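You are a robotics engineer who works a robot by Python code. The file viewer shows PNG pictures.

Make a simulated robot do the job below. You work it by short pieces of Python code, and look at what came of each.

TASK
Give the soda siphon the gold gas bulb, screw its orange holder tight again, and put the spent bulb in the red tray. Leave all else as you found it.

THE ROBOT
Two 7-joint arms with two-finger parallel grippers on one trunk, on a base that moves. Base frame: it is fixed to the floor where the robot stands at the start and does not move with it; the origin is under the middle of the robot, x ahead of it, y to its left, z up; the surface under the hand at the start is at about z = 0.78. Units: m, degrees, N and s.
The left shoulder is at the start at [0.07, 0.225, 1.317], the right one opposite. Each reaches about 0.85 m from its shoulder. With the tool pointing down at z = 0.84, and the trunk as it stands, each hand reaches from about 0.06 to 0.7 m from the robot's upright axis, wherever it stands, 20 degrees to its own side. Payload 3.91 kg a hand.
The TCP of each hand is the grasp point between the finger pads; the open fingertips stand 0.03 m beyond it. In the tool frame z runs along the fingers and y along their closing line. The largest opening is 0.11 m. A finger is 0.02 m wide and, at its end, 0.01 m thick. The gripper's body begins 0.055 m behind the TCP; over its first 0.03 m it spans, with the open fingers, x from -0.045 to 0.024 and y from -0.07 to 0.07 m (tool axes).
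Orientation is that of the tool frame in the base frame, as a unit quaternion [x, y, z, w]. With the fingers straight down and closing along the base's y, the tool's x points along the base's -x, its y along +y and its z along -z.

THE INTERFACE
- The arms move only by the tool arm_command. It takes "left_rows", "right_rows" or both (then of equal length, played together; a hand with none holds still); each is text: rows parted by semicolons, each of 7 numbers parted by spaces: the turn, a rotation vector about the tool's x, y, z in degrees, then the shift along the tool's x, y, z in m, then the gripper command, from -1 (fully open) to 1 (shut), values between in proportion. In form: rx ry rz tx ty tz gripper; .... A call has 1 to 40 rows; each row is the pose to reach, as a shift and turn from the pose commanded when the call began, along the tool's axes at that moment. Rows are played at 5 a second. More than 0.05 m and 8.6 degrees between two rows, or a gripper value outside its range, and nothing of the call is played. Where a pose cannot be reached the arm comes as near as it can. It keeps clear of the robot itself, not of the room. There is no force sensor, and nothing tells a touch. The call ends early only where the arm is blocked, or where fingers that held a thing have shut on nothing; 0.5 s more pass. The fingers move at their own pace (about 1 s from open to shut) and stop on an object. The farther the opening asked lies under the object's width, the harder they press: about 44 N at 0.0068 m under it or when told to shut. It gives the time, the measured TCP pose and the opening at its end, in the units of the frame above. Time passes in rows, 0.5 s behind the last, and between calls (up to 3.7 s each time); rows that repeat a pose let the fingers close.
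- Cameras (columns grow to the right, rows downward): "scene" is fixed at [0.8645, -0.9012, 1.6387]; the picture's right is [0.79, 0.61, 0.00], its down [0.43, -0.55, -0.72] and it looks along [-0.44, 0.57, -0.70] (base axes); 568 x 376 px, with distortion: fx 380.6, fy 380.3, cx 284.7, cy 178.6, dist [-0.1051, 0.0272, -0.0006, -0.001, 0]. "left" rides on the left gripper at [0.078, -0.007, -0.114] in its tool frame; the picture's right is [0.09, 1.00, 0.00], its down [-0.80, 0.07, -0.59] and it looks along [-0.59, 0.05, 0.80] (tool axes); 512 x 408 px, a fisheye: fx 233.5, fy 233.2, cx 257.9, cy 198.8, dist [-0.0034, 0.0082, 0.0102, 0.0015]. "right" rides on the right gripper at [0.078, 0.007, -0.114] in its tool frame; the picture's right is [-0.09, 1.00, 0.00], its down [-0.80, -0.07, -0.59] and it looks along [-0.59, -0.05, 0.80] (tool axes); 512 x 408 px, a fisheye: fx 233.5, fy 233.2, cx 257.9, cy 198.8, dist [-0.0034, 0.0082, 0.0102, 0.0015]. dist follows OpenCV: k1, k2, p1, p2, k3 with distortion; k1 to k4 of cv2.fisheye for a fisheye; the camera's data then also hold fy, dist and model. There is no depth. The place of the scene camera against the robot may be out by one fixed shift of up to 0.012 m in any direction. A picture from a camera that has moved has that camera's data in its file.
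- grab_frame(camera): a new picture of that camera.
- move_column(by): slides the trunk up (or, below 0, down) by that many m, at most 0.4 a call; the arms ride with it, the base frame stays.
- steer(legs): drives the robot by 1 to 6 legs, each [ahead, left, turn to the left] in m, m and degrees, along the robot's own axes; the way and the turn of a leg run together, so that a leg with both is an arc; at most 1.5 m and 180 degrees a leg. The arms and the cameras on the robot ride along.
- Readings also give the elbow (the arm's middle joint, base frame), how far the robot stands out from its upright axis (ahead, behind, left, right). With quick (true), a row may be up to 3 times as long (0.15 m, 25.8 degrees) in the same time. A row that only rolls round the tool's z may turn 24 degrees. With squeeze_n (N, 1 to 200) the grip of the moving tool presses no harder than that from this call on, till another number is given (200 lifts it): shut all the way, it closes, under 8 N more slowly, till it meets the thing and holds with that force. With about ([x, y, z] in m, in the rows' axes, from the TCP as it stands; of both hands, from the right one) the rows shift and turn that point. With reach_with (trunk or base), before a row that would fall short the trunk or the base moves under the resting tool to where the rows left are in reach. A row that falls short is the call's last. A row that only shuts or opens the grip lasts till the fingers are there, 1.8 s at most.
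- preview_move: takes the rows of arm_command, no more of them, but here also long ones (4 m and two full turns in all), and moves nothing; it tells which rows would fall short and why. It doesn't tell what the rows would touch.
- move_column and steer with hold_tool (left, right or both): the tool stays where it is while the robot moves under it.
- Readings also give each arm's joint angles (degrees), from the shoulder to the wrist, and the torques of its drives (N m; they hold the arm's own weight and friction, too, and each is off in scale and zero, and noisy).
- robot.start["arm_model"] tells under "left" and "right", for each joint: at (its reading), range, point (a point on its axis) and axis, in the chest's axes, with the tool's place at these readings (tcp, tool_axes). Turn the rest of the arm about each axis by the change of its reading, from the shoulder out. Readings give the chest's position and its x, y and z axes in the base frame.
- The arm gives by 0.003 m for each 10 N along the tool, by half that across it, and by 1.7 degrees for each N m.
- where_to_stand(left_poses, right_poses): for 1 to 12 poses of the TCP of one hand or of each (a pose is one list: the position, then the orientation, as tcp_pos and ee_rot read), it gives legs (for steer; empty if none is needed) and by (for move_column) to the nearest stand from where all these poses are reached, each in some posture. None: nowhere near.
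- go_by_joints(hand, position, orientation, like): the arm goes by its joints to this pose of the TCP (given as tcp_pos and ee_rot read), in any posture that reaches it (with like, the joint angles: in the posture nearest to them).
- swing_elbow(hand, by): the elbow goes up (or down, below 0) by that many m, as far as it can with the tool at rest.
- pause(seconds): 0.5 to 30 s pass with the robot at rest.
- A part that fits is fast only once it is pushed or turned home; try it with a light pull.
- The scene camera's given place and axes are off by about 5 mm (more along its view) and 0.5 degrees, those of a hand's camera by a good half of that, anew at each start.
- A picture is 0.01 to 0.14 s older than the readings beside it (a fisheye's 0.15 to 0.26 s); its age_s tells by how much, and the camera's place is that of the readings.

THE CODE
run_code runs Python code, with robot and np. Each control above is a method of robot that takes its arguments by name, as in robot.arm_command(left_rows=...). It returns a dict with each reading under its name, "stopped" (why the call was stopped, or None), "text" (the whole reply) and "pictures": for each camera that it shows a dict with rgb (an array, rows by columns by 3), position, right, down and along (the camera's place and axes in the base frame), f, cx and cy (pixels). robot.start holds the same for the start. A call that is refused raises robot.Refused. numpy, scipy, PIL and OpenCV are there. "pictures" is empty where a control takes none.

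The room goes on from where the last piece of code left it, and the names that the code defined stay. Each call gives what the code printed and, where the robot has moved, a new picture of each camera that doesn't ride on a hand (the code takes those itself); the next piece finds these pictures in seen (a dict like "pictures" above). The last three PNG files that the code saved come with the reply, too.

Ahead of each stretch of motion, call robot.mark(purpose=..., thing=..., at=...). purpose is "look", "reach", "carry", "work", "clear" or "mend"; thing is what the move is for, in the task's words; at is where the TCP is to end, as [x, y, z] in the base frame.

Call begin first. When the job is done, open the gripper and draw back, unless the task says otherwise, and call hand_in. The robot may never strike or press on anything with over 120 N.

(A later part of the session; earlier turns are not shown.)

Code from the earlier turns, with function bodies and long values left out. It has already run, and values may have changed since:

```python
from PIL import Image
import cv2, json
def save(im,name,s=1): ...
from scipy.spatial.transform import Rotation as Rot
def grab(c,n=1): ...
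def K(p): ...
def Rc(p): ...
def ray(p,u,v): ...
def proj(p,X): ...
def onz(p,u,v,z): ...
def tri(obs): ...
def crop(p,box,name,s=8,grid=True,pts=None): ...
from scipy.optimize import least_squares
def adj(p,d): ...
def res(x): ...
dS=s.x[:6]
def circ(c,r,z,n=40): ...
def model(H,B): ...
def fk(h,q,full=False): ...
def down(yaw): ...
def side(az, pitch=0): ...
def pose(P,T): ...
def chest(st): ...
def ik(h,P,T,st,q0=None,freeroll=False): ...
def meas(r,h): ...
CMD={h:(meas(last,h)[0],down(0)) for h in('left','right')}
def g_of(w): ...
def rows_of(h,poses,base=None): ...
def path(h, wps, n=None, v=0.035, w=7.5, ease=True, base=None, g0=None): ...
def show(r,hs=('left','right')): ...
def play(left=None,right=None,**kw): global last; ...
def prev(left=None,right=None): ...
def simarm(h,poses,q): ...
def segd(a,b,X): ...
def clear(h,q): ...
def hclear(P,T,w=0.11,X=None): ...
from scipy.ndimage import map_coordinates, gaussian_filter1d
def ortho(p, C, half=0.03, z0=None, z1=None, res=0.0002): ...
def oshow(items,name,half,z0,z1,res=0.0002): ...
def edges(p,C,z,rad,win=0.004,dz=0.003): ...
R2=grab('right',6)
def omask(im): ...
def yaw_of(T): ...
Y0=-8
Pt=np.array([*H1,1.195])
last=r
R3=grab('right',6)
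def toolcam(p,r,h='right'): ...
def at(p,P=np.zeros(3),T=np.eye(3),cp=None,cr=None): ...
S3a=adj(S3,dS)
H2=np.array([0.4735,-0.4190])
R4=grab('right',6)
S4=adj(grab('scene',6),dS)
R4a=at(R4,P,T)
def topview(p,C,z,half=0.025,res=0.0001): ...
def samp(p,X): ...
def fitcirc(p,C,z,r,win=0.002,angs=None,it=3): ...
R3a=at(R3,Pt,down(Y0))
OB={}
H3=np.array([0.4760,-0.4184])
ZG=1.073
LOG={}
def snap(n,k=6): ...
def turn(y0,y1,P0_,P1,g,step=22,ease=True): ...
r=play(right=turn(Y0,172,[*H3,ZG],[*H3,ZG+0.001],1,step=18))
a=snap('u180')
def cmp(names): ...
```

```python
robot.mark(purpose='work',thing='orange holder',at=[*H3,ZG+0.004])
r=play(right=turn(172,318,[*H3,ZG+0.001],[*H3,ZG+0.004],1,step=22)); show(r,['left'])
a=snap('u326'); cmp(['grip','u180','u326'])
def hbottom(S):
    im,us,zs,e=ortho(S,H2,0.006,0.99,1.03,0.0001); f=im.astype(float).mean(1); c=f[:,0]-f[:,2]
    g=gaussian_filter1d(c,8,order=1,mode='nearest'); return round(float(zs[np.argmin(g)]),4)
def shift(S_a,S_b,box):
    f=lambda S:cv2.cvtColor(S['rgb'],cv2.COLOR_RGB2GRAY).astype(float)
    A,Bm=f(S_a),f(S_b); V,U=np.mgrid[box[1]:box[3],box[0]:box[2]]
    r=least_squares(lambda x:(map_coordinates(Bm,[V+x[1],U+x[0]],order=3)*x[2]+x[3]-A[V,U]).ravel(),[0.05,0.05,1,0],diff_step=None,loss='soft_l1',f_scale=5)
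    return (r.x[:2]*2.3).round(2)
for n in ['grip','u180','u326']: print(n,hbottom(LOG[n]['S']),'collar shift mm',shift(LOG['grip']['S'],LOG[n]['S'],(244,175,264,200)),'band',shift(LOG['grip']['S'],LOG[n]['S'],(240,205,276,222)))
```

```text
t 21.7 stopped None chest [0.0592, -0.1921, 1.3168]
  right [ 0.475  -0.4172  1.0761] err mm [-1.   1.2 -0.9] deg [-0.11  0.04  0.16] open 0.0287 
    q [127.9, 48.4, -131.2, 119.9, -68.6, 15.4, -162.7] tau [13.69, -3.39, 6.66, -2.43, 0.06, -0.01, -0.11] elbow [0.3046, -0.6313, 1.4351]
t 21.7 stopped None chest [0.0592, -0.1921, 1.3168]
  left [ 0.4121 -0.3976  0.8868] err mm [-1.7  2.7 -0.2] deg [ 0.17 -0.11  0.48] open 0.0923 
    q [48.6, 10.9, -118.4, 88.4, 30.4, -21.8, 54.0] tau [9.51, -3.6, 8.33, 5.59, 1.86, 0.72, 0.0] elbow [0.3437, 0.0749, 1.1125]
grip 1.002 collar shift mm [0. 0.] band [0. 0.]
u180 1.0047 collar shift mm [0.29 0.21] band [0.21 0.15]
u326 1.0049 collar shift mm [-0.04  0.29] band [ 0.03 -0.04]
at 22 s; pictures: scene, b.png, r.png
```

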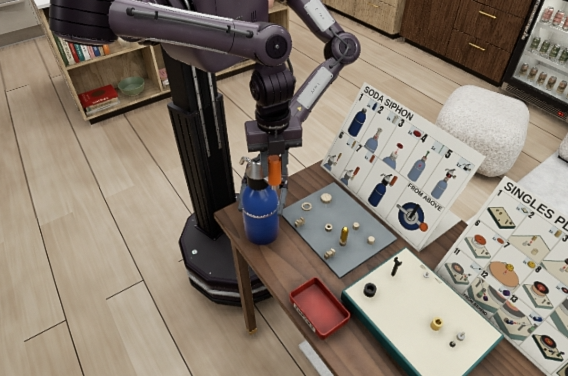

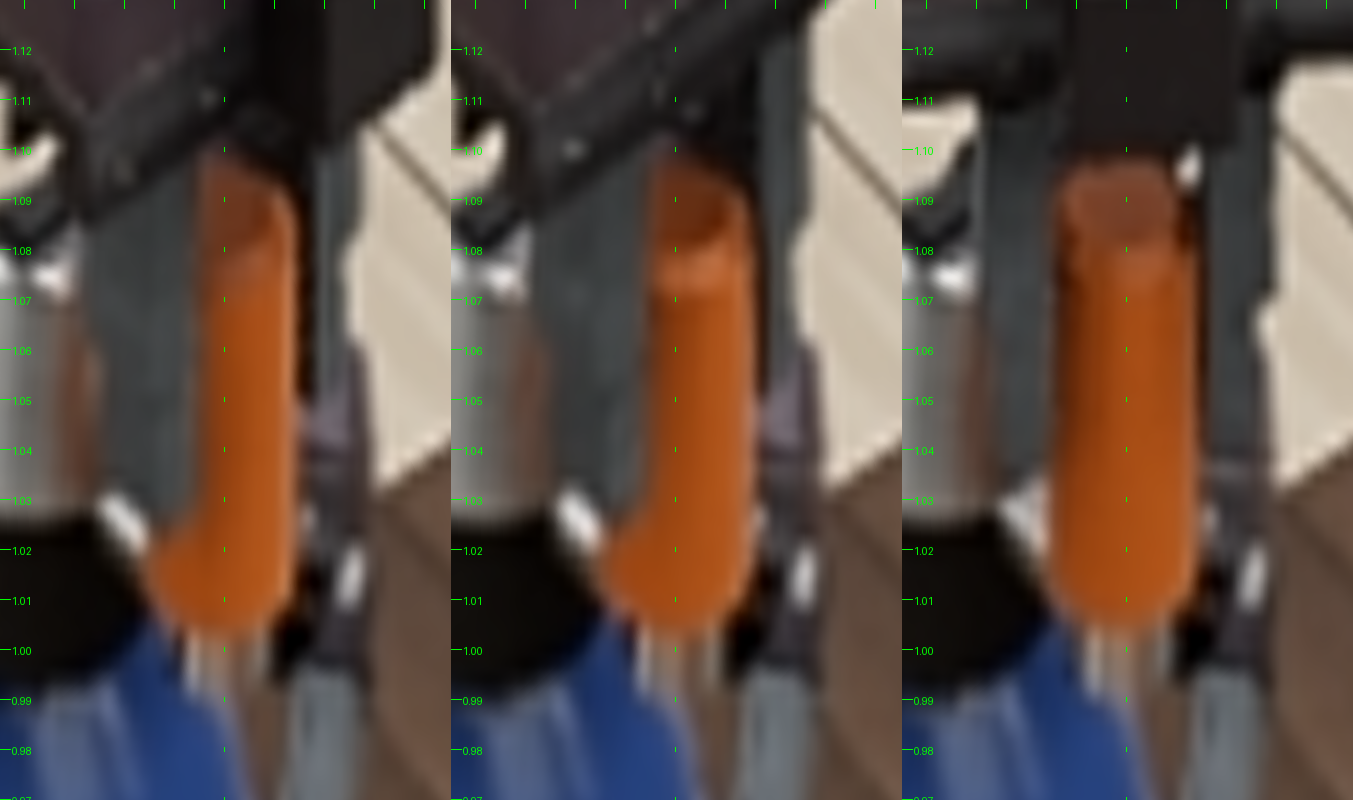

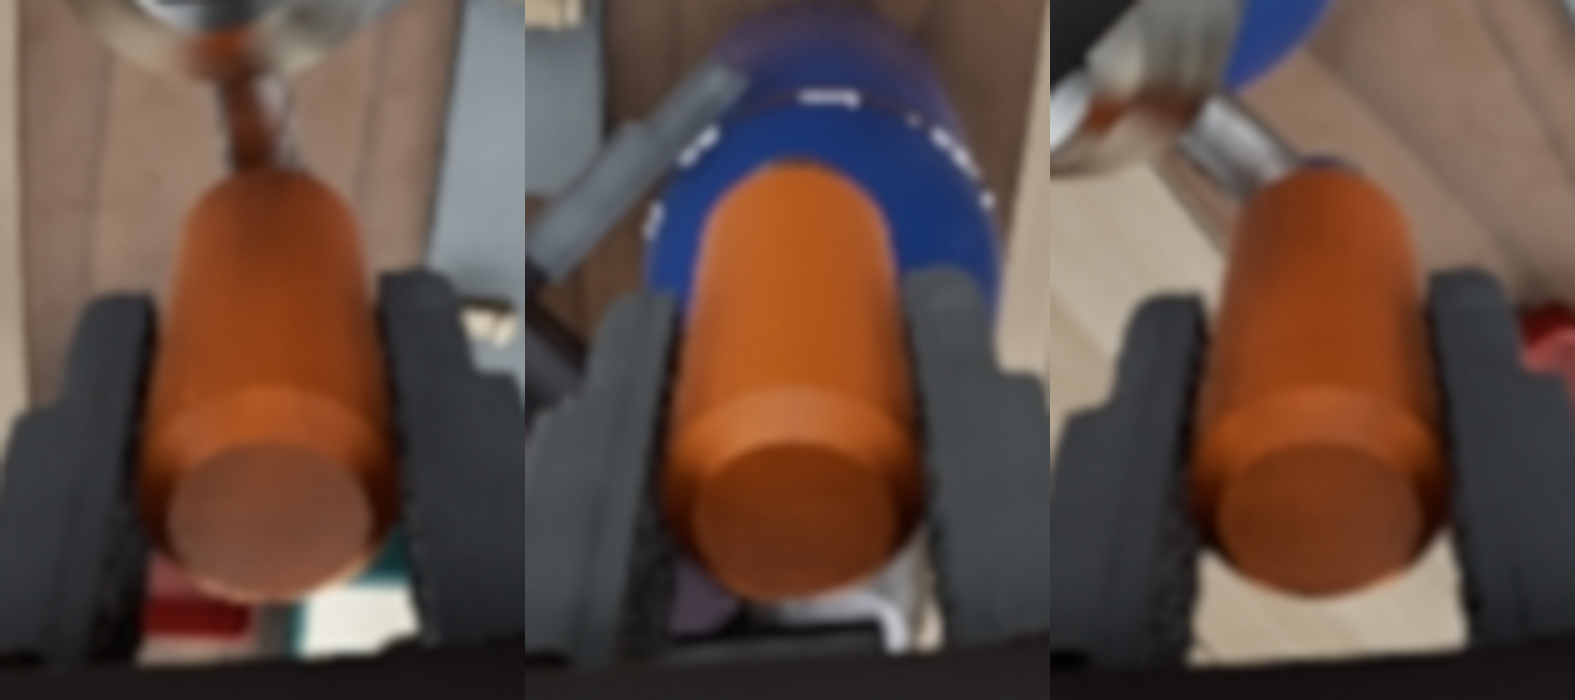

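```python
for i in range(3):
    r=robot.grab_frame(camera='scene'); print(r.get('right_joint torques'),r.get('right_tcp_pos'),r.get('time'))
print(r['text'])
def jac(h,q):
    P,T,pts=fk(h,q,True); J=np.zeros((6,7))
    for i in range(7):
        q2=np.array(q,float);q2[i]+=0.01;p2,t2=fk(h,q2);J[:,i]=np.r_[p2-P,Rot.from_matrix(t2@T.T).as_rotvec()]/np.radians(0.01)
    return J
print(jac('right',last['right_joint angles']).round(2))
for n in ['u180','u326']: print(n,'holder bottom',shift(LOG['grip']['S'],LOG[n]['S'],(270,181,279,188)))
def hb2(S):
    im,us,zs,e=ortho(S,H2,0.004,0.996,1.016,0.0001); f=im.astype(float).mean(1); c=(f[:,0]-f[:,2])/f.sum(1)
    lo,hi=c[-15:].mean(),c[:30].mean(); return round(float(1.016-0.0001*np.sum((c-lo)/(hi-lo))),4)
print([hb2(LOG[n]['S']) for n in ['grip','u180','u326']],hb2(S4))
```

```text
None None None
None None None
None None None
taken
[[ 0.24 -0.    0.18 -0.35  0.11 -0.17  0.  ]
 [ 0.   -0.13  0.27  0.13  0.23  0.08 -0.  ]
 [ 0.35 -0.    0.26 -0.09 -0.   -0.    0.  ]
 [-0.    0.62  0.52 -0.08  0.88  0.41  0.  ]
 [-1.   -0.   -0.75  0.44 -0.4   0.91 -0.01]
 [ 0.   -0.79  0.41  0.9   0.27 -0.   -1.  ]]
u180 holder bottom [ 0.17 -1.41]
u326 holder bottom [-0.25 -1.17]
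[1.0034, 1.0037, 1.0048] 1.0037
at 22 s; pictures: none, as the robot has not moved
```

```python
go=g_of(0.042); Z1=ZG+0.0015
robot.mark(purpose='work',thing='orange holder',at=[*H3,Z1+0.004])
pr=[(*CMD['right'],go)]+turn(318,Y0,[*H3,ZG+0.004],[*H3,Z1],go,step=23.5)+[([*H3,Z1],down(Y0),1)]
r=play(right=pr); snap('grip2',4)
r=play(right=turn(Y0,172,[*H3,Z1],[*H3,Z1+0.004],1,step=23)); snap('v180'); show(r,['left'])
cmp(['u326','grip2','v180'])
for n in ['grip','u180','u326','grip2','v180']: print(n,hb2(LOG[n]['S']),'collar shift mm',shift(LOG['grip']['S'],LOG[n]['S'],(244,175,264,200)))
print('hand',shift(LOG['u180']['S'],LOG['v180']['S'],(245,125,295,152)),shift(LOG['grip']['S'],LOG['grip2']['S'],(245,125,295,152)))
```

```text
t 26.6 stopped None chest [0.0592, -0.1918, 1.3167]
  right [ 0.476  -0.4181  1.0751] err mm [0.  0.3 0.6] deg [ 0.13  0.22 -0.02] open 0.0287 
    q [118.1, 52.7, -119.1, 118.5, -76.7, 11.8, 161.1] tau [12.6, -2.18, 5.73, -1.38, -0.36, 0.1, -0.11] elbow [0.3032, -0.6453, 1.4017]
t 28.8 stopped None chest [0.0597, -0.1925, 1.317]
  right [ 0.4761 -0.4189  1.0762] err mm [ 0.1 -0.5 -2.3] deg [ 0.23 -0.02  0.2 ] open 0.0287 
    q [128.3, 48.9, -131.6, 120.2, -68.2, 15.3, -16.7] tau [15.69, -3.0, 7.85, -3.11, 0.01, -0.39, -0.1] elbow [0.2994, -0.6329, 1.4357]
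t 28.8 stopped None chest [0.0597, -0.1925, 1.317]
  left [ 0.412  -0.3985  0.8861] err mm [-1.8  1.8 -0.9] deg [0.4  0.16 0.35] open 0.0923 
    q [48.7, 10.9, -118.2, 88.5, 30.0, -22.0, 54.2] tau [8.39, -2.06, 6.91, 5.73, 1.21, 0.64, -0.06] elbow [0.3435, 0.0749, 1.1119]
grip 1.0034 collar shift mm [0. 0.]
u180 1.0037 collar shift mm [0.29 0.21]
u326 1.0048 collar shift mm [-0.04  0.29]
grip2 1.0046 collar shift mm [-0.16  0.29]
v180 1.004 collar shift mm [0.26 0.87]
hand [-1.07  0.04] [-0.24 -0.05]
at 29 s; pictures: scene, b.png, r.png
```

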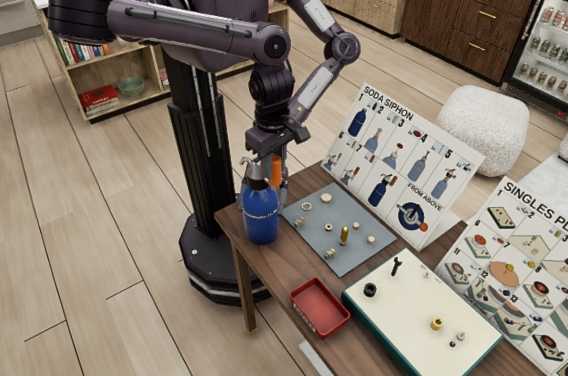

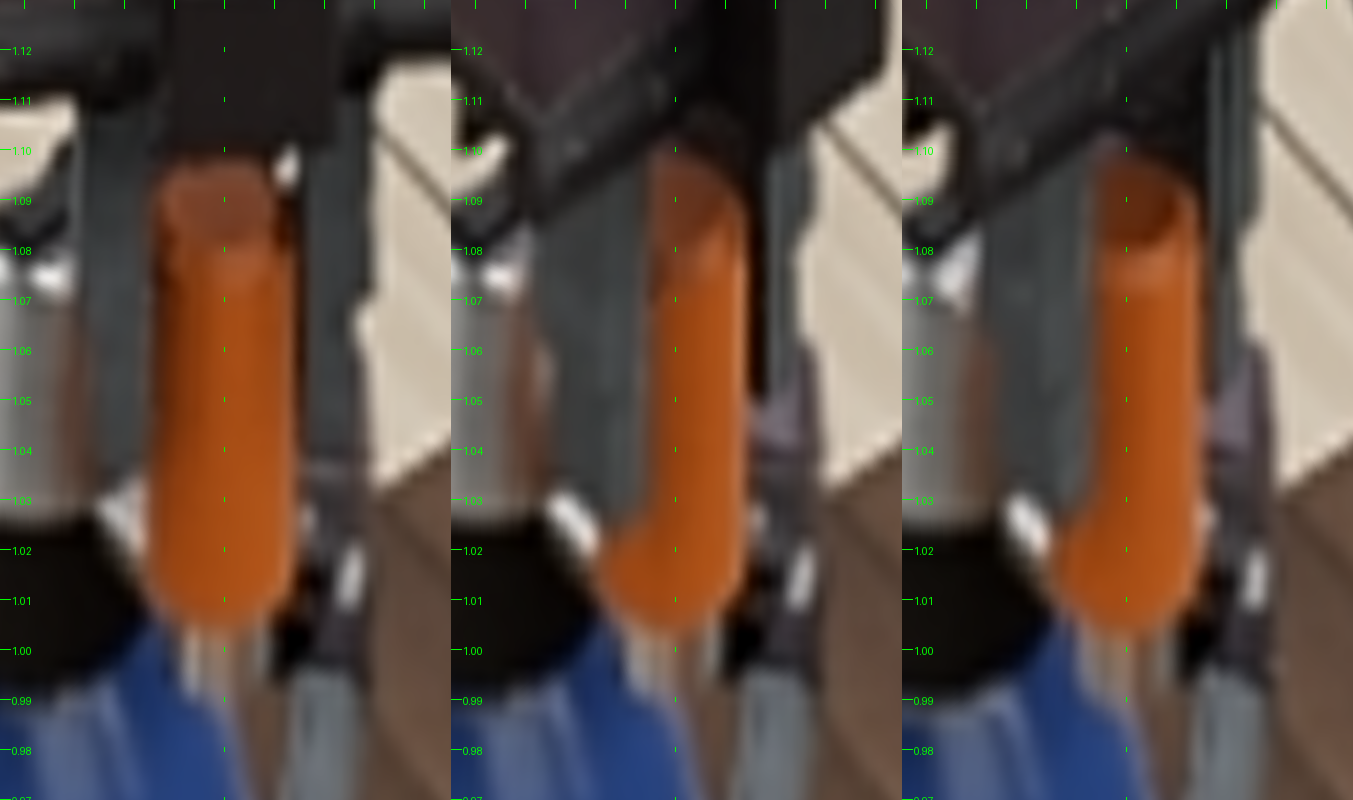

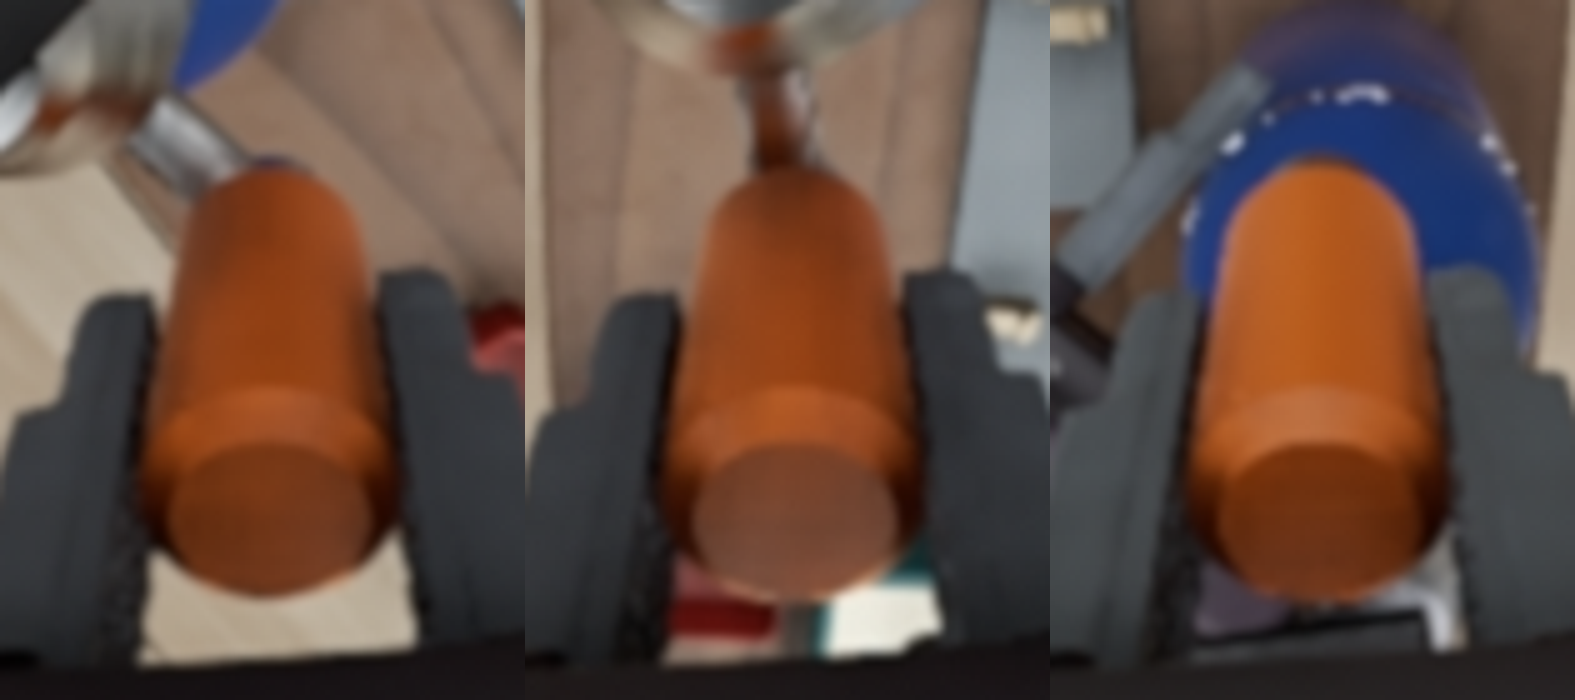

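```python
robot.mark(purpose='work',thing='orange holder',at=[*H3,Z1+0.005])
r=play(right=turn(172,318,[*H3,Z1+0.004],[*H3,Z1+0.005],1,step=22)); snap('v326'); show(r,['left'])
cmp(['u326','v180','v326'])
for n in ['u326','v180','v326']: print(n,hb2(LOG[n]['S']),'collar shift mm',shift(LOG['grip']['S'],LOG[n]['S'],(244,175,264,200)))
print('hand',shift(LOG['u326']['S'],LOG['v326']['S'],(245,125,295,152)))
```

```text
t 30.7 stopped None chest [0.0613, -0.1929, 1.3183]
  right [ 0.4749 -0.419   1.0771] err mm [-1.1 -0.6 -2.4] deg [0.25 0.02 0.06] open 0.0287 
    q [129.2, 48.4, -132.6, 120.2, -67.5, 15.7, -162.4] tau [15.67, -3.75, 8.15, -3.5, 0.04, -0.13, 0.0] elbow [0.2972, -0.6288, 1.4393]
t 30.7 stopped None chest [0.0613, -0.1929, 1.3183]
  left [ 0.4117 -0.3984  0.886 ] err mm [-2.1  1.9 -1. ] deg [ 0.27 -0.24  0.41] open 0.0921 
    q [48.5, 10.7, -118.4, 88.2, 30.6, -21.8, 53.8] tau [8.95, -3.0, 7.1, 5.66, 1.02, 0.58, 0.14] elbow [0.3405, 0.0746, 1.1115]
u326 1.0048 collar shift mm [-0.04  0.29]
v180 1.004 collar shift mm [0.26 0.87]
v326 1.0063 collar shift mm [0.01 0.05]
hand [-0.98 -1.51]
at 31 s; pictures: scene, b.png, r.png
```

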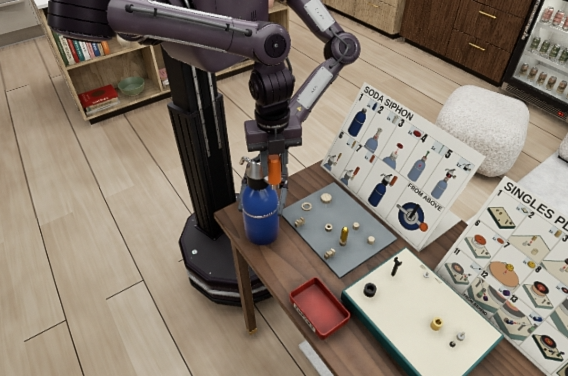

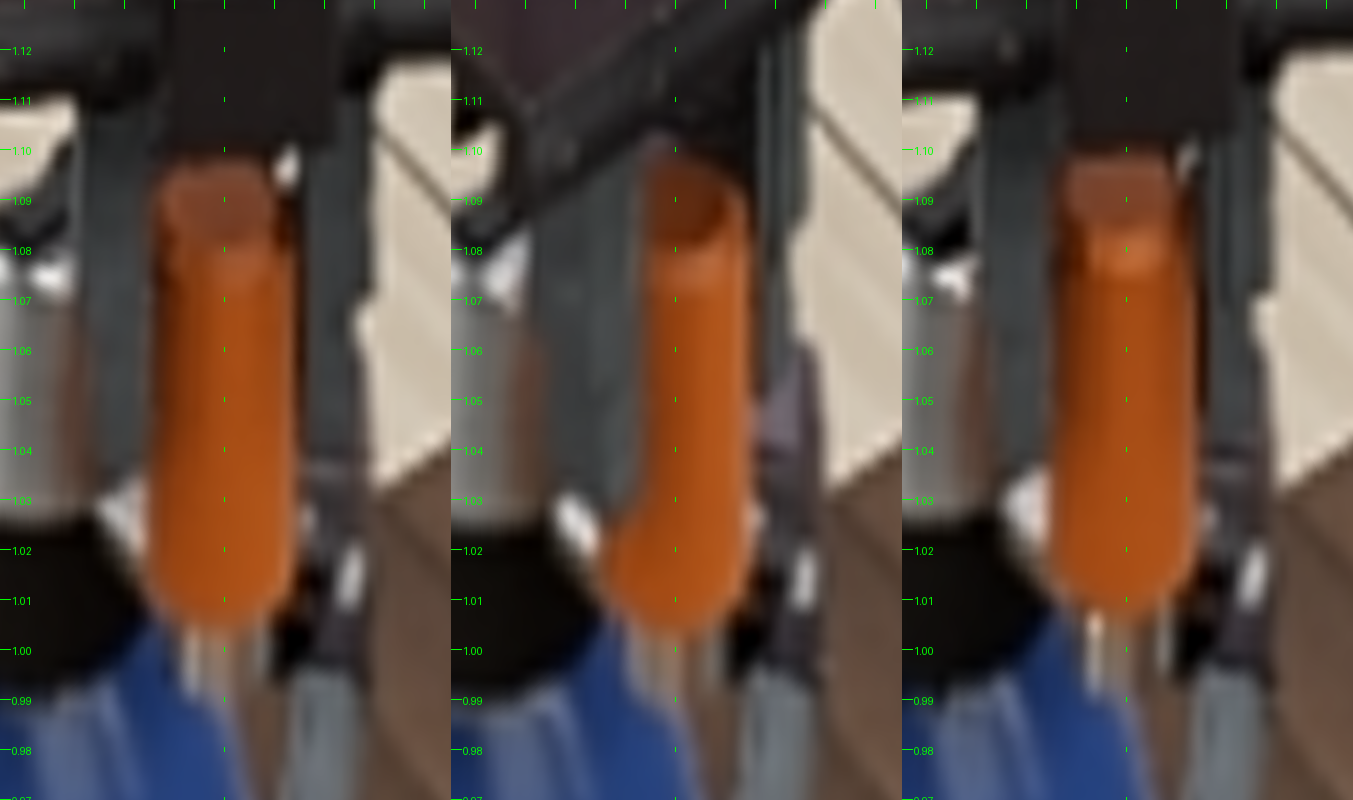

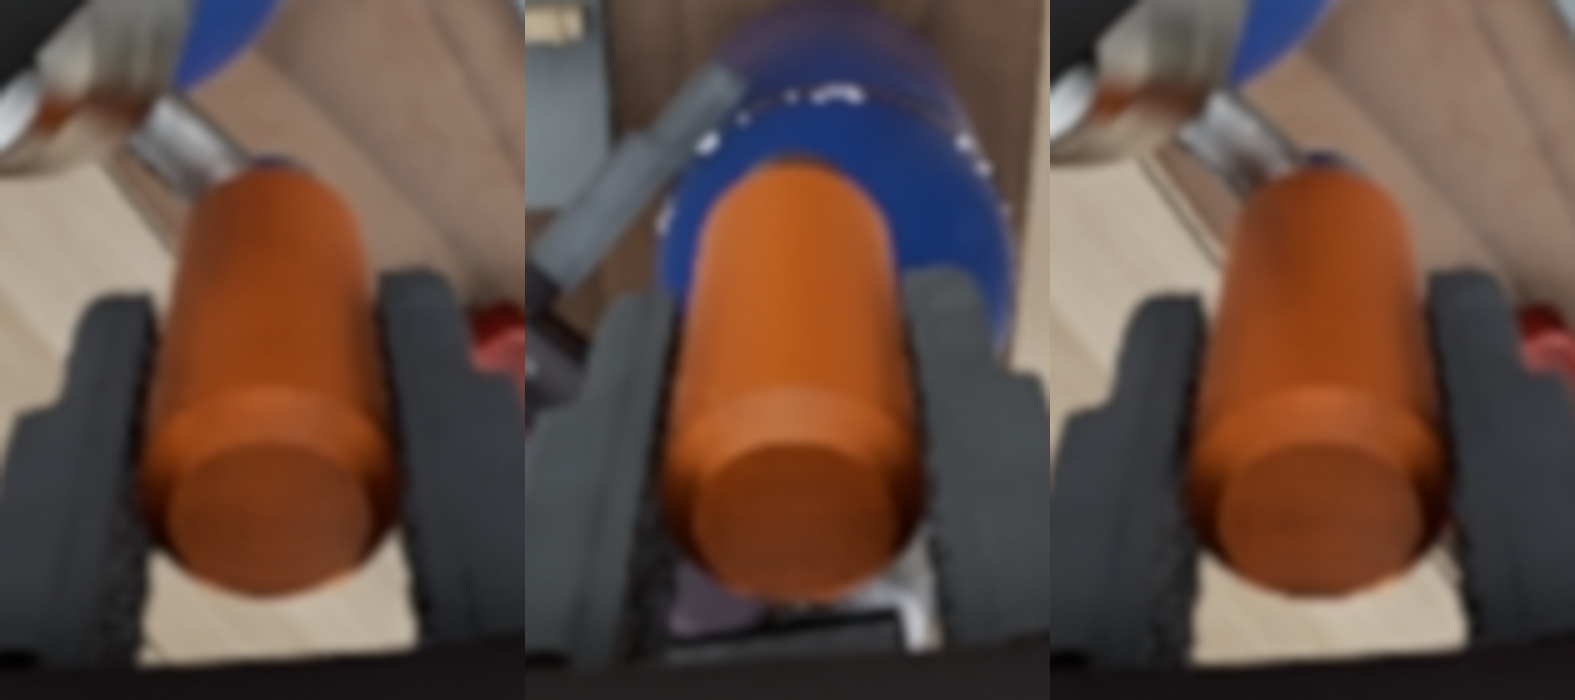

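```python
Z2=ZG+0.003
robot.mark(purpose='work',thing='orange holder',at=[*H3,Z2+0.0035])
pr=[(*CMD['right'],go)]+turn(318,Y0,CMD['right'][0],[*H3,Z2],go,step=23.5)+[([*H3,Z2],down(Y0),1)]
r=play(right=pr); snap('grip3',4)
r=play(right=turn(Y0,172,[*H3,Z2],[*H3,Z2+0.0035],1,step=23)); snap('w180'); show(r,['left'])
cmp(['v180','grip3','w180'])
for n in ['grip3','w180']: print(n,hb2(LOG[n]['S']),'collar shift mm',shift(LOG['grip']['S'],LOG[n]['S'],(244,175,264,200)))
print('hand',shift(LOG['v180']['S'],LOG['w180']['S'],(245,125,295,152)),shift(LOG['grip']['S'],LOG['grip3']['S'],(245,125,295,152)))
```

```text
t 35.8 stopped None chest [0.0601, -0.1929, 1.3161]
  right [ 0.4756 -0.4177  1.0751] err mm [-0.4  0.7 -0.9] deg [ 0.24  0.1  -0.02] open 0.0287 
    q [118.9, 52.7, -119.8, 118.9, -76.2, 12.0, 161.2] tau [12.19, -3.08, 5.76, -1.19, -0.31, -0.05, -0.03] elbow [0.3012, -0.6421, 1.4034]
t 38.1 stopped None chest [0.0604, -0.1933, 1.3162]
  right [ 0.4747 -0.419   1.0764] err mm [-1.3 -0.6 -3.1] deg [ 0.11 -0.12  0.09] open 0.0287 
    q [128.1, 49.0, -131.0, 120.3, -68.8, 15.2, -16.7] tau [16.03, -3.52, 7.56, -3.37, -0.04, -0.51, -0.05] elbow [0.2966, -0.63, 1.4358]
t 38.1 stopped None chest [0.0604, -0.1933, 1.3162]
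  left [ 0.4128 -0.3976  0.8864] err mm [-1.   2.7 -0.6] deg [ 0.22 -0.14  0.4 ] open 0.0921 
    q [48.7, 10.9, -118.3, 88.4, 30.3, -21.9, 54.0] tau [8.31, -3.22, 6.87, 5.7, 1.03, 0.59, 0.02] elbow [0.3464, 0.076, 1.1163]
grip3 1.0056 collar shift mm [-0.12  0.29]
w180 1.0053 collar shift mm [0.54 0.59]
hand [ 0.35 -1.79] [-0.95 -1.03]
at 38 s; pictures: scene, b.png, r.png
```

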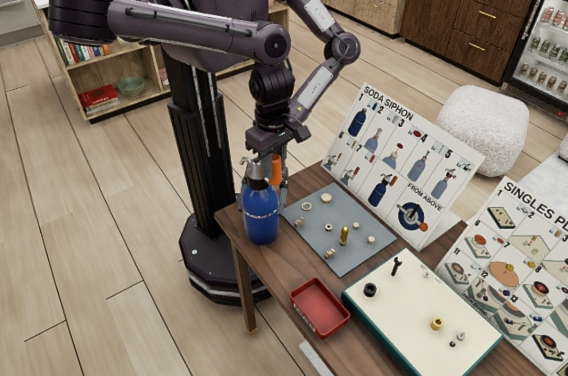

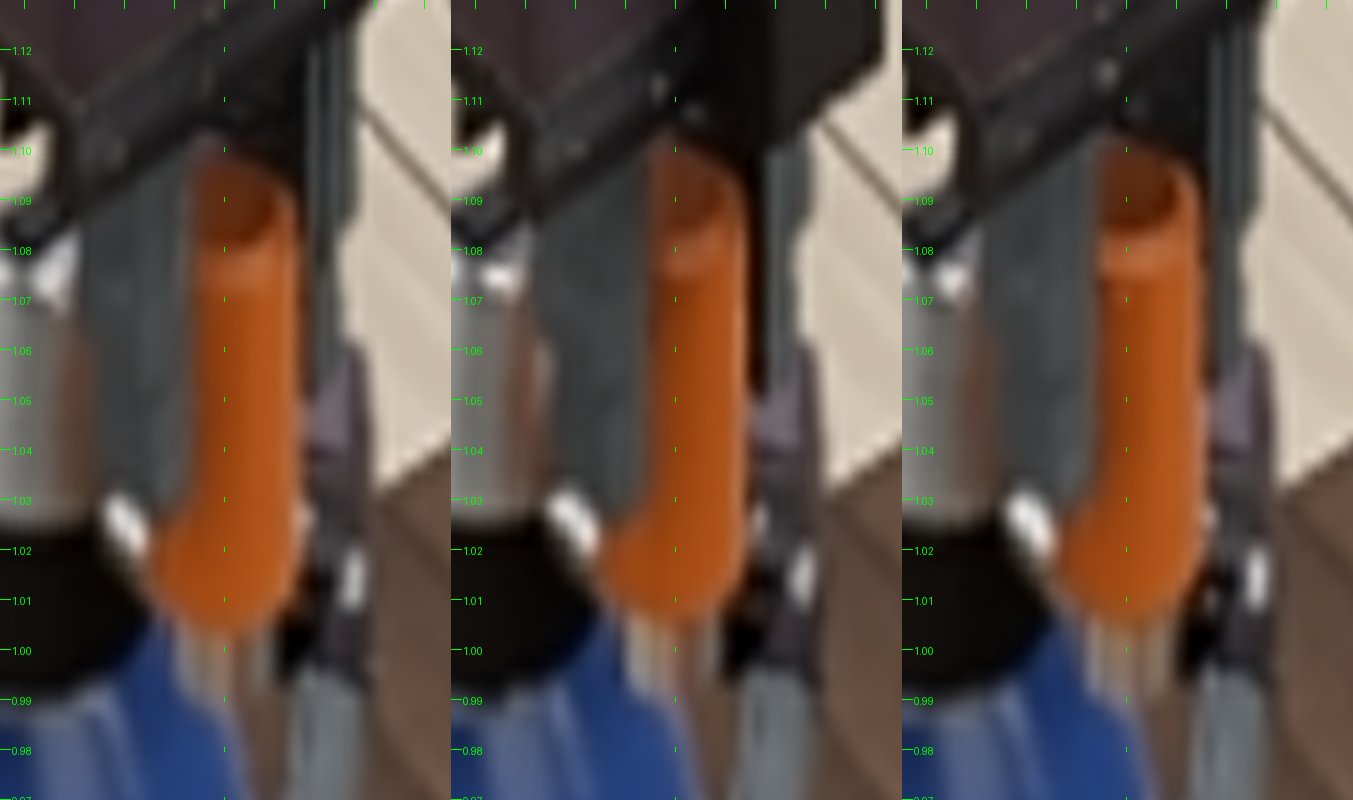

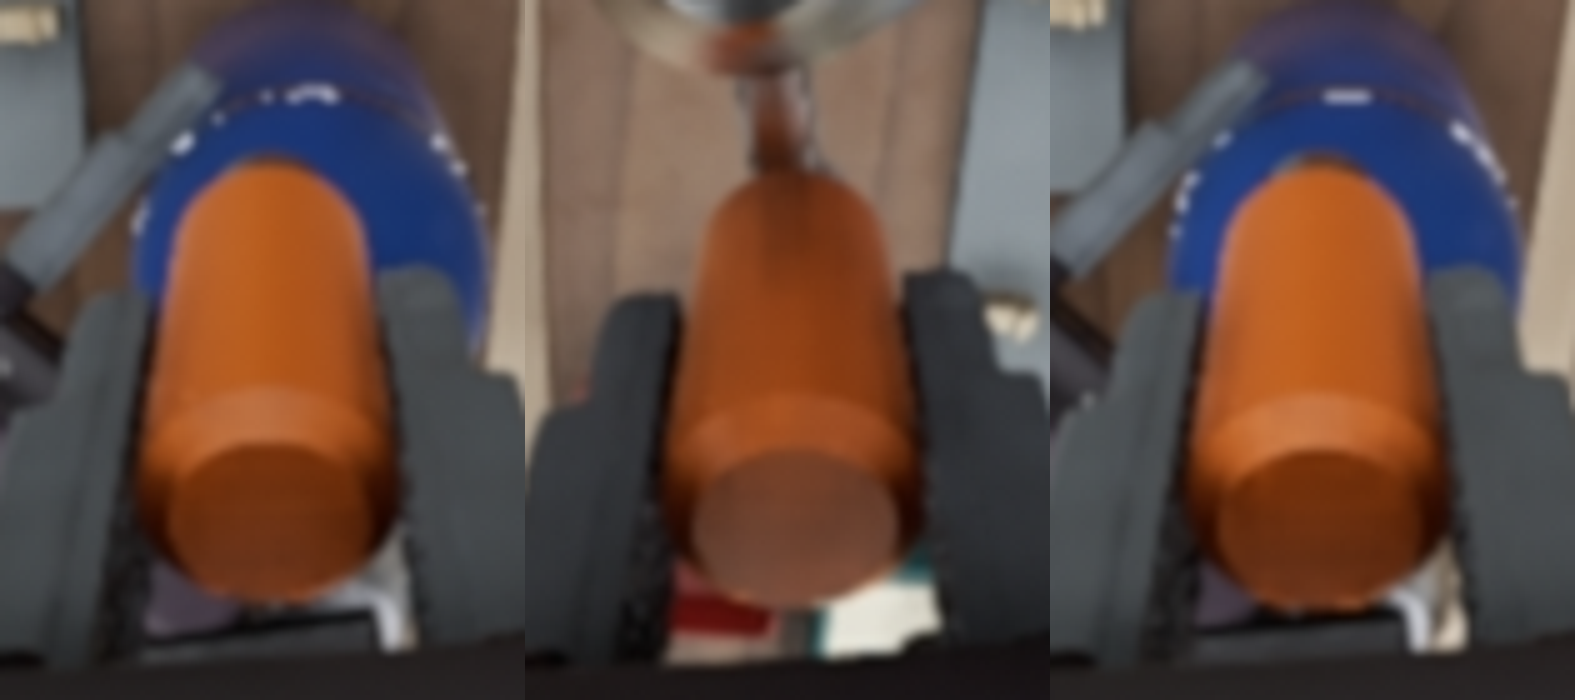

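```python
robot.mark(purpose='work',thing='orange holder',at=[*H3,Z2+0.004])
r=play(right=turn(172,318,CMD['right'][0],[*H3,Z2+0.004],1,step=22)); snap('w326'); show(r,['left'])
cmp(['u326','v326','w326'])
for n in ['v326','w326']: print(n,hb2(LOG[n]['S']),'collar shift mm',shift(LOG['grip']['S'],LOG[n]['S'],(244,175,264,200)))
print('hand',shift(LOG['v326']['S'],LOG['w326']['S'],(245,125,295,152)))
```

```text
t 40.1 stopped None chest [0.0603, -0.1933, 1.3156]
  right [ 0.4759 -0.418   1.077 ] err mm [-0.1  0.4 -3. ] deg [ 0.04  0.11 -0.09] open 0.0287 
    q [129.0, 48.2, -132.1, 120.0, -68.0, 15.9, -162.4] tau [14.73, -4.1, 7.25, -2.33, 0.25, -0.01, -0.08] elbow [0.3017, -0.6293, 1.4383]
t 40.1 stopped None chest [0.0603, -0.1933, 1.3156]
  left [ 0.4124 -0.3974  0.8862] err mm [-1.4  2.9 -0.8] deg [-0.03 -0.14  0.05] open 0.0921 
    q [48.7, 11.0, -118.4, 88.4, 30.5, -21.5, 54.0] tau [9.77, -2.69, 8.58, 6.18, 1.39, 0.57, 0.11] elbow [0.3452, 0.0753, 1.1105]
v326 1.0063 collar shift mm [0.01 0.05]
w326 1.0064 collar shift mm [ 0.25 -0.01]
hand [ 1.01 -0.57]
at 40 s; pictures: scene, b.png, r.png
```

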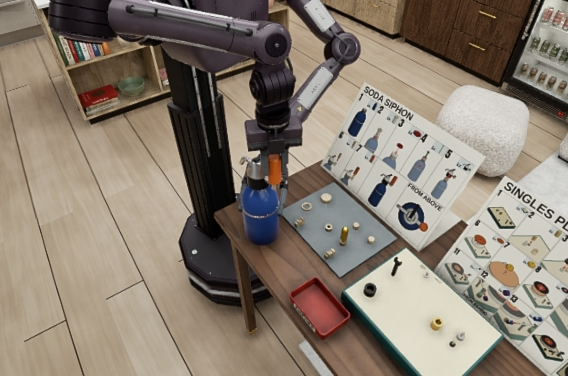

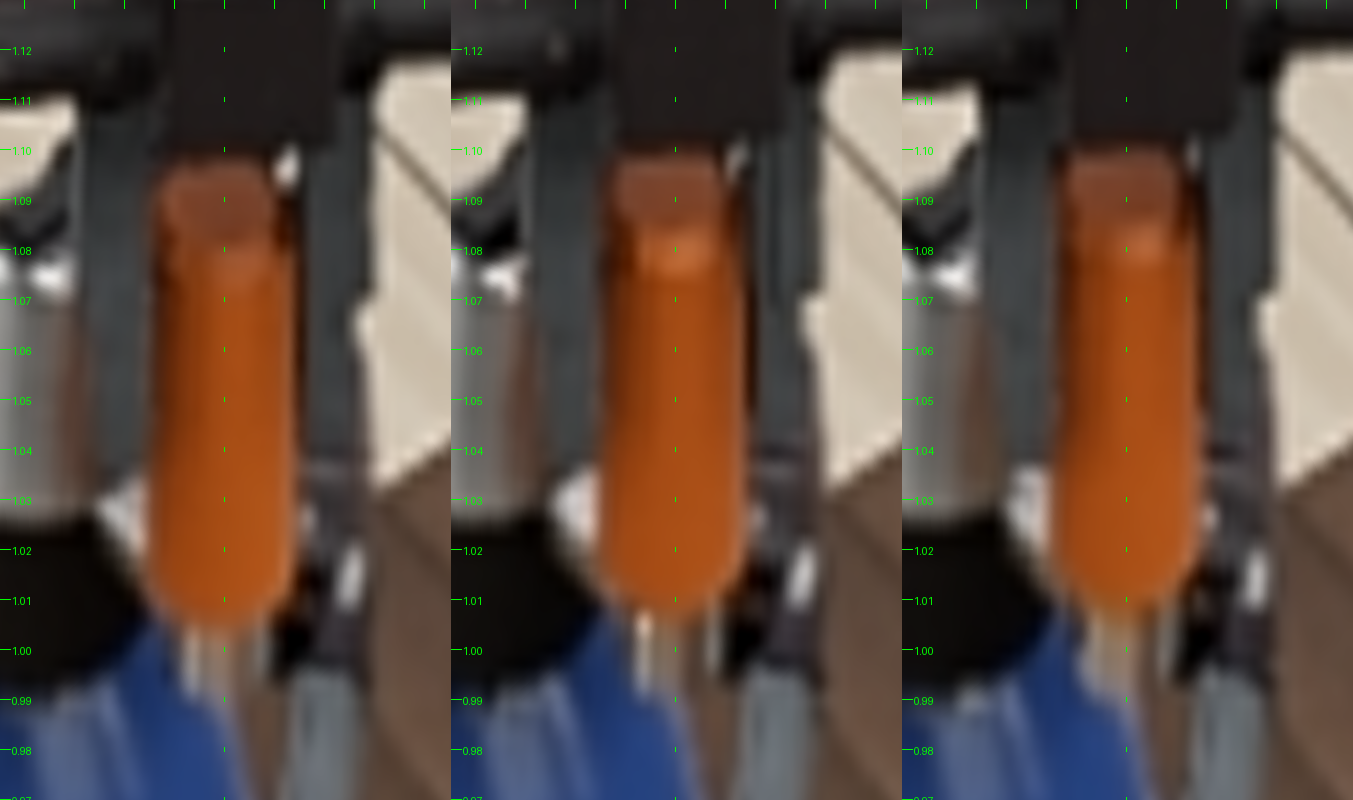

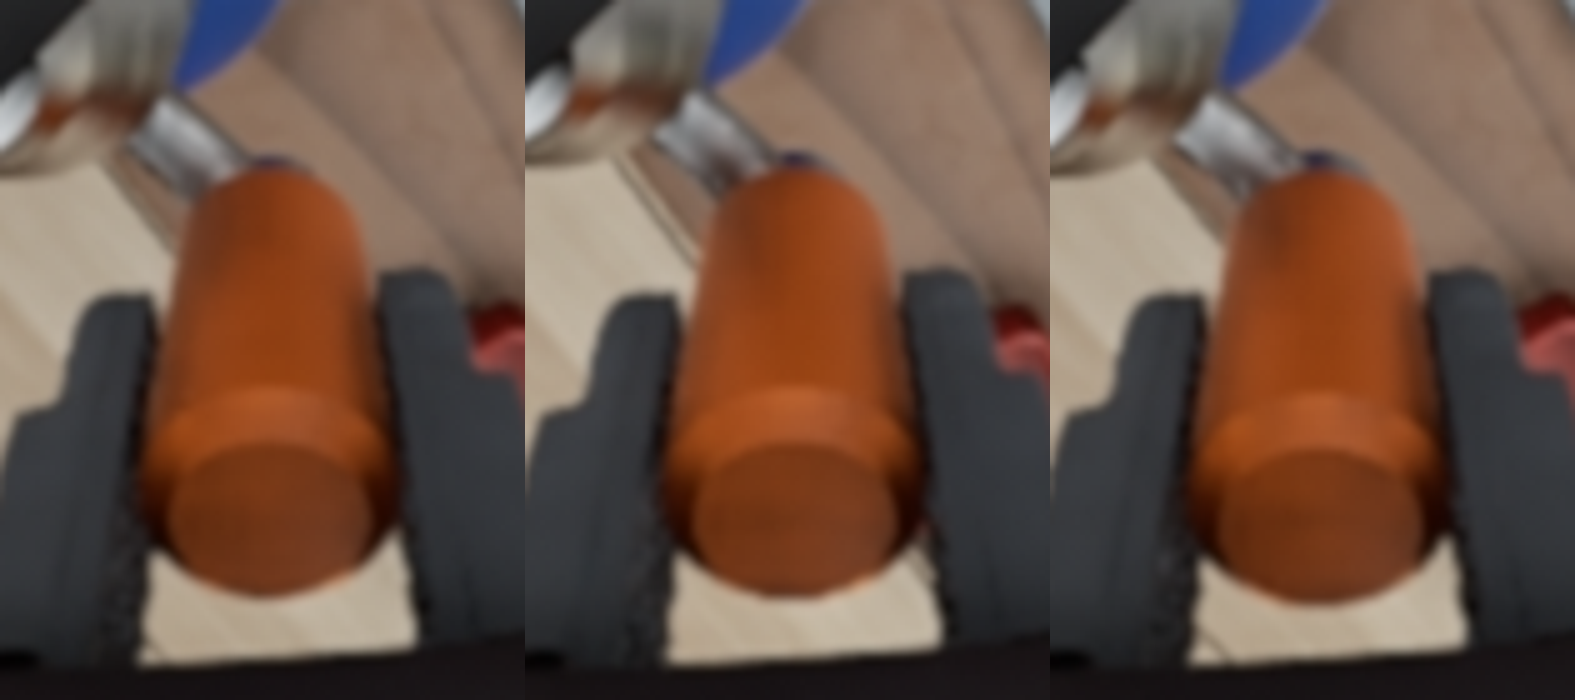

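```python
Z3=ZG+0.004
robot.mark(purpose='work',thing='orange holder',at=[*H3,Z3+0.0035])
pr=[(*CMD['right'],go)]+turn(318,Y0,CMD['right'][0],[*H3,Z3],go,step=23.5)+[([*H3,Z3],down(Y0),1)]
r=play(right=pr); snap('grip4',4)
r=play(right=turn(Y0,172,[*H3,Z3],[*H3,Z3+0.0035],1,step=23)); snap('x180'); show(r,['left'])
cmp(['w180','grip4','x180'])
for n in ['grip4','x180']: print(n,hb2(LOG[n]['S']),'collar shift mm',shift(LOG['grip']['S'],LOG[n]['S'],(244,175,264,200)))
print('hand',shift(LOG['w180']['S'],LOG['x180']['S'],(245,125,295,152)),shift(LOG['grip']['S'],LOG['grip4']['S'],(245,125,295,152)))
```

```text
t 45.2 stopped None chest [0.0603, -0.1919, 1.3177]
  right [ 0.4754 -0.4178  1.0766] err mm [-0.6  0.6 -0.4] deg [ 0.13  0.22 -0.02] open 0.0288 
    q [118.7, 52.7, -119.4, 118.8, -76.5, 12.0, 161.2] tau [11.58, -2.36, 5.13, -1.23, -0.23, 0.02, -0.09] elbow [0.3045, -0.6441, 1.4049]
t 47.5 stopped None chest [0.0611, -0.1915, 1.3154]
  right [ 0.4755 -0.4187  1.0798] err mm [-0.5 -0.3 -0.7] deg [0.14 0.33 0.32] open 0.0287 
    q [128.5, 48.7, -130.9, 119.7, -69.1, 16.3, -17.1] tau [11.81, -3.62, 5.73, -1.99, 0.05, 0.0, -0.02] elbow [0.2984, -0.6298, 1.436]
t 47.5 stopped None chest [0.0611, -0.1915, 1.3154]
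  left [ 0.4124 -0.3974  0.8862] err mm [-1.4  2.9 -0.8] deg [0.18 0.03 0.09] open 0.0921 
    q [48.8, 10.9, -118.3, 88.5, 30.1, -21.6, 54.2] tau [10.18, -3.24, 8.69, 6.22, 1.86, 0.71, 0.01] elbow [0.3438, 0.0756, 1.1132]
grip4 1.0058 collar shift mm [0.38 0.34]
x180 1.0064 collar shift mm [0.32 0.27]
hand [ 1.45 -2.41] [-0.81 -2.96]
at 47 s; pictures: scene, b.png, r.png
```

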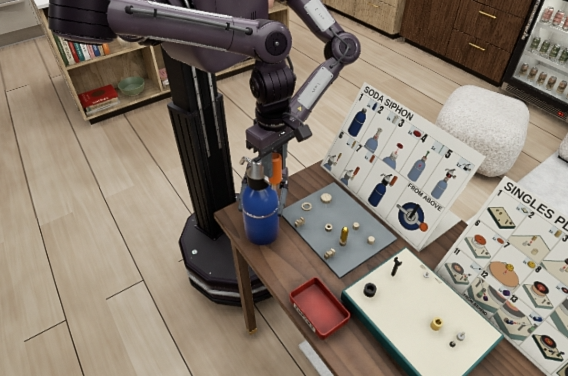

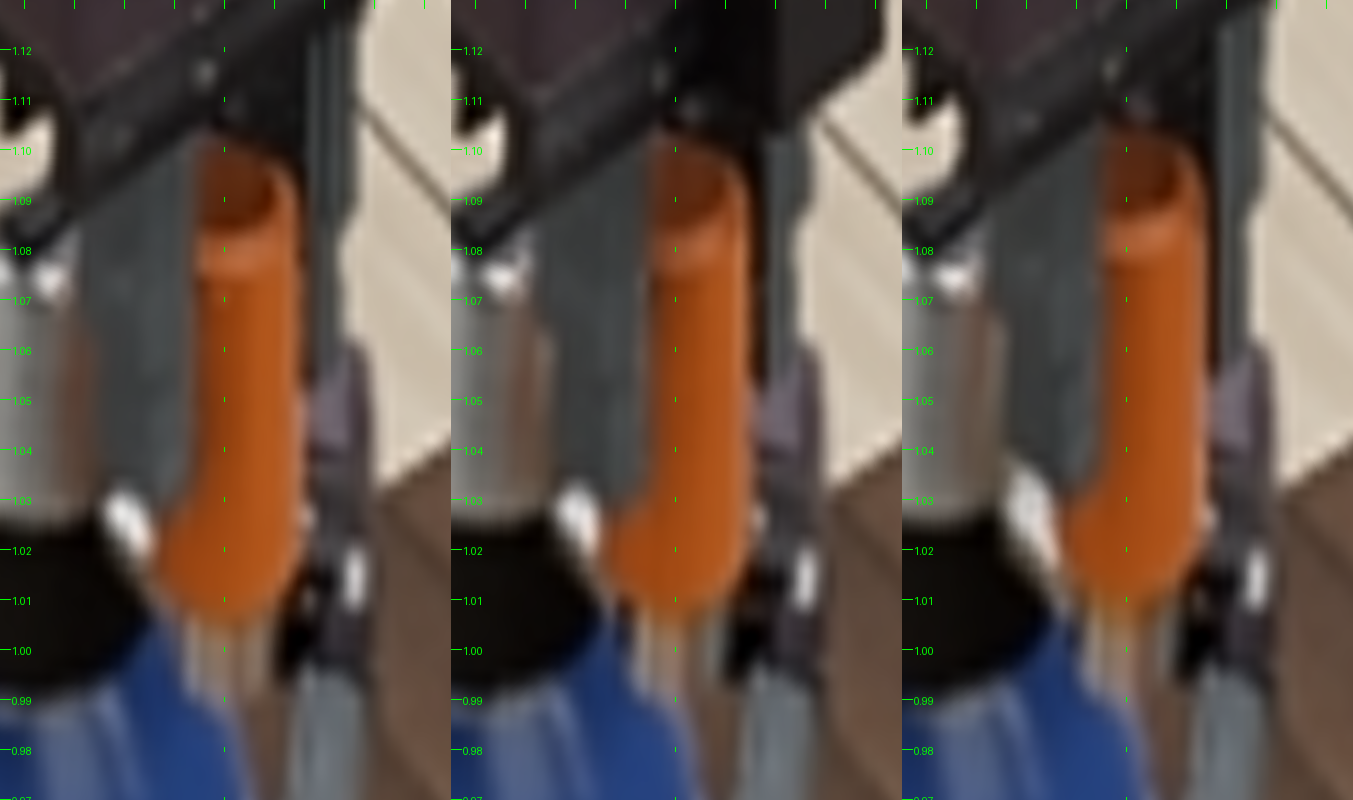

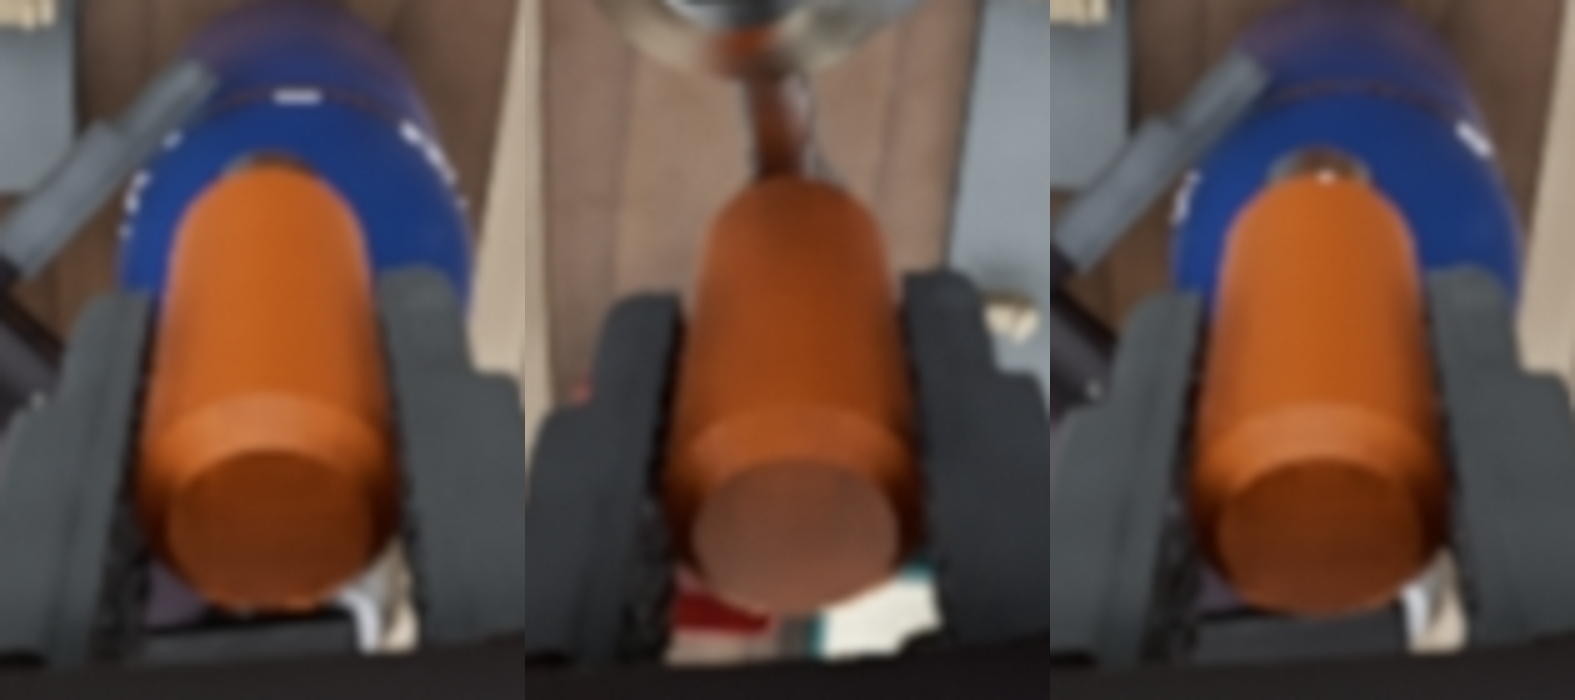

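```python
robot.mark(purpose='carry',thing='orange holder',at=[*H3,1.165])
r=play(right=[([*H3,1.084],down(172),1),([*H3,1.089],down(172),1)])
if r['right_tcp_pos'][2]>1.0868 and r['right_joint torques'][0]<14.5:
    snap('lift0',4)
    r=play(right=path('right',[([*H3,1.165],down(172),1)],n=5))
    a=snap('lift')
    oshow([(LOG[n]['S'],H2) for n in ['lift0','lift']],'b.png',0.045,0.98,1.19,0.0002)
    crop(a['R'],(180,50,340,240),'r.png',6)
```

```text
t 48.2 stopped None chest [0.061, -0.1915, 1.3154]
  right [ 0.4765 -0.4168  1.0889] err mm [ 0.5  1.6 -0.1] deg [0.13 0.22 0.09] open 0.0287 
    q [129.5, 48.8, -130.2, 119.9, -70.1, 17.3, -16.9] tau [11.94, -4.01, 5.73, -2.1, -0.05, 0.15, -0.03] elbow [0.2966, -0.6312, 1.4369]
t 49.7 stopped None chest [0.0611, -0.1914, 1.3154]
  right [ 0.4754 -0.4178  1.1641] err mm [-0.6  0.6 -0.9] deg [0.14 0.33 0.09] open 0.0287 
    q [139.5, 48.2, -127.5, 119.0, -77.0, 28.1, -18.6] tau [11.95, -3.84, 5.88, -3.26, -0.08, 0.1, -0.04] elbow [0.2726, -0.6258, 1.4725]
at 50 s; pictures: scene, b.png, r.png
```

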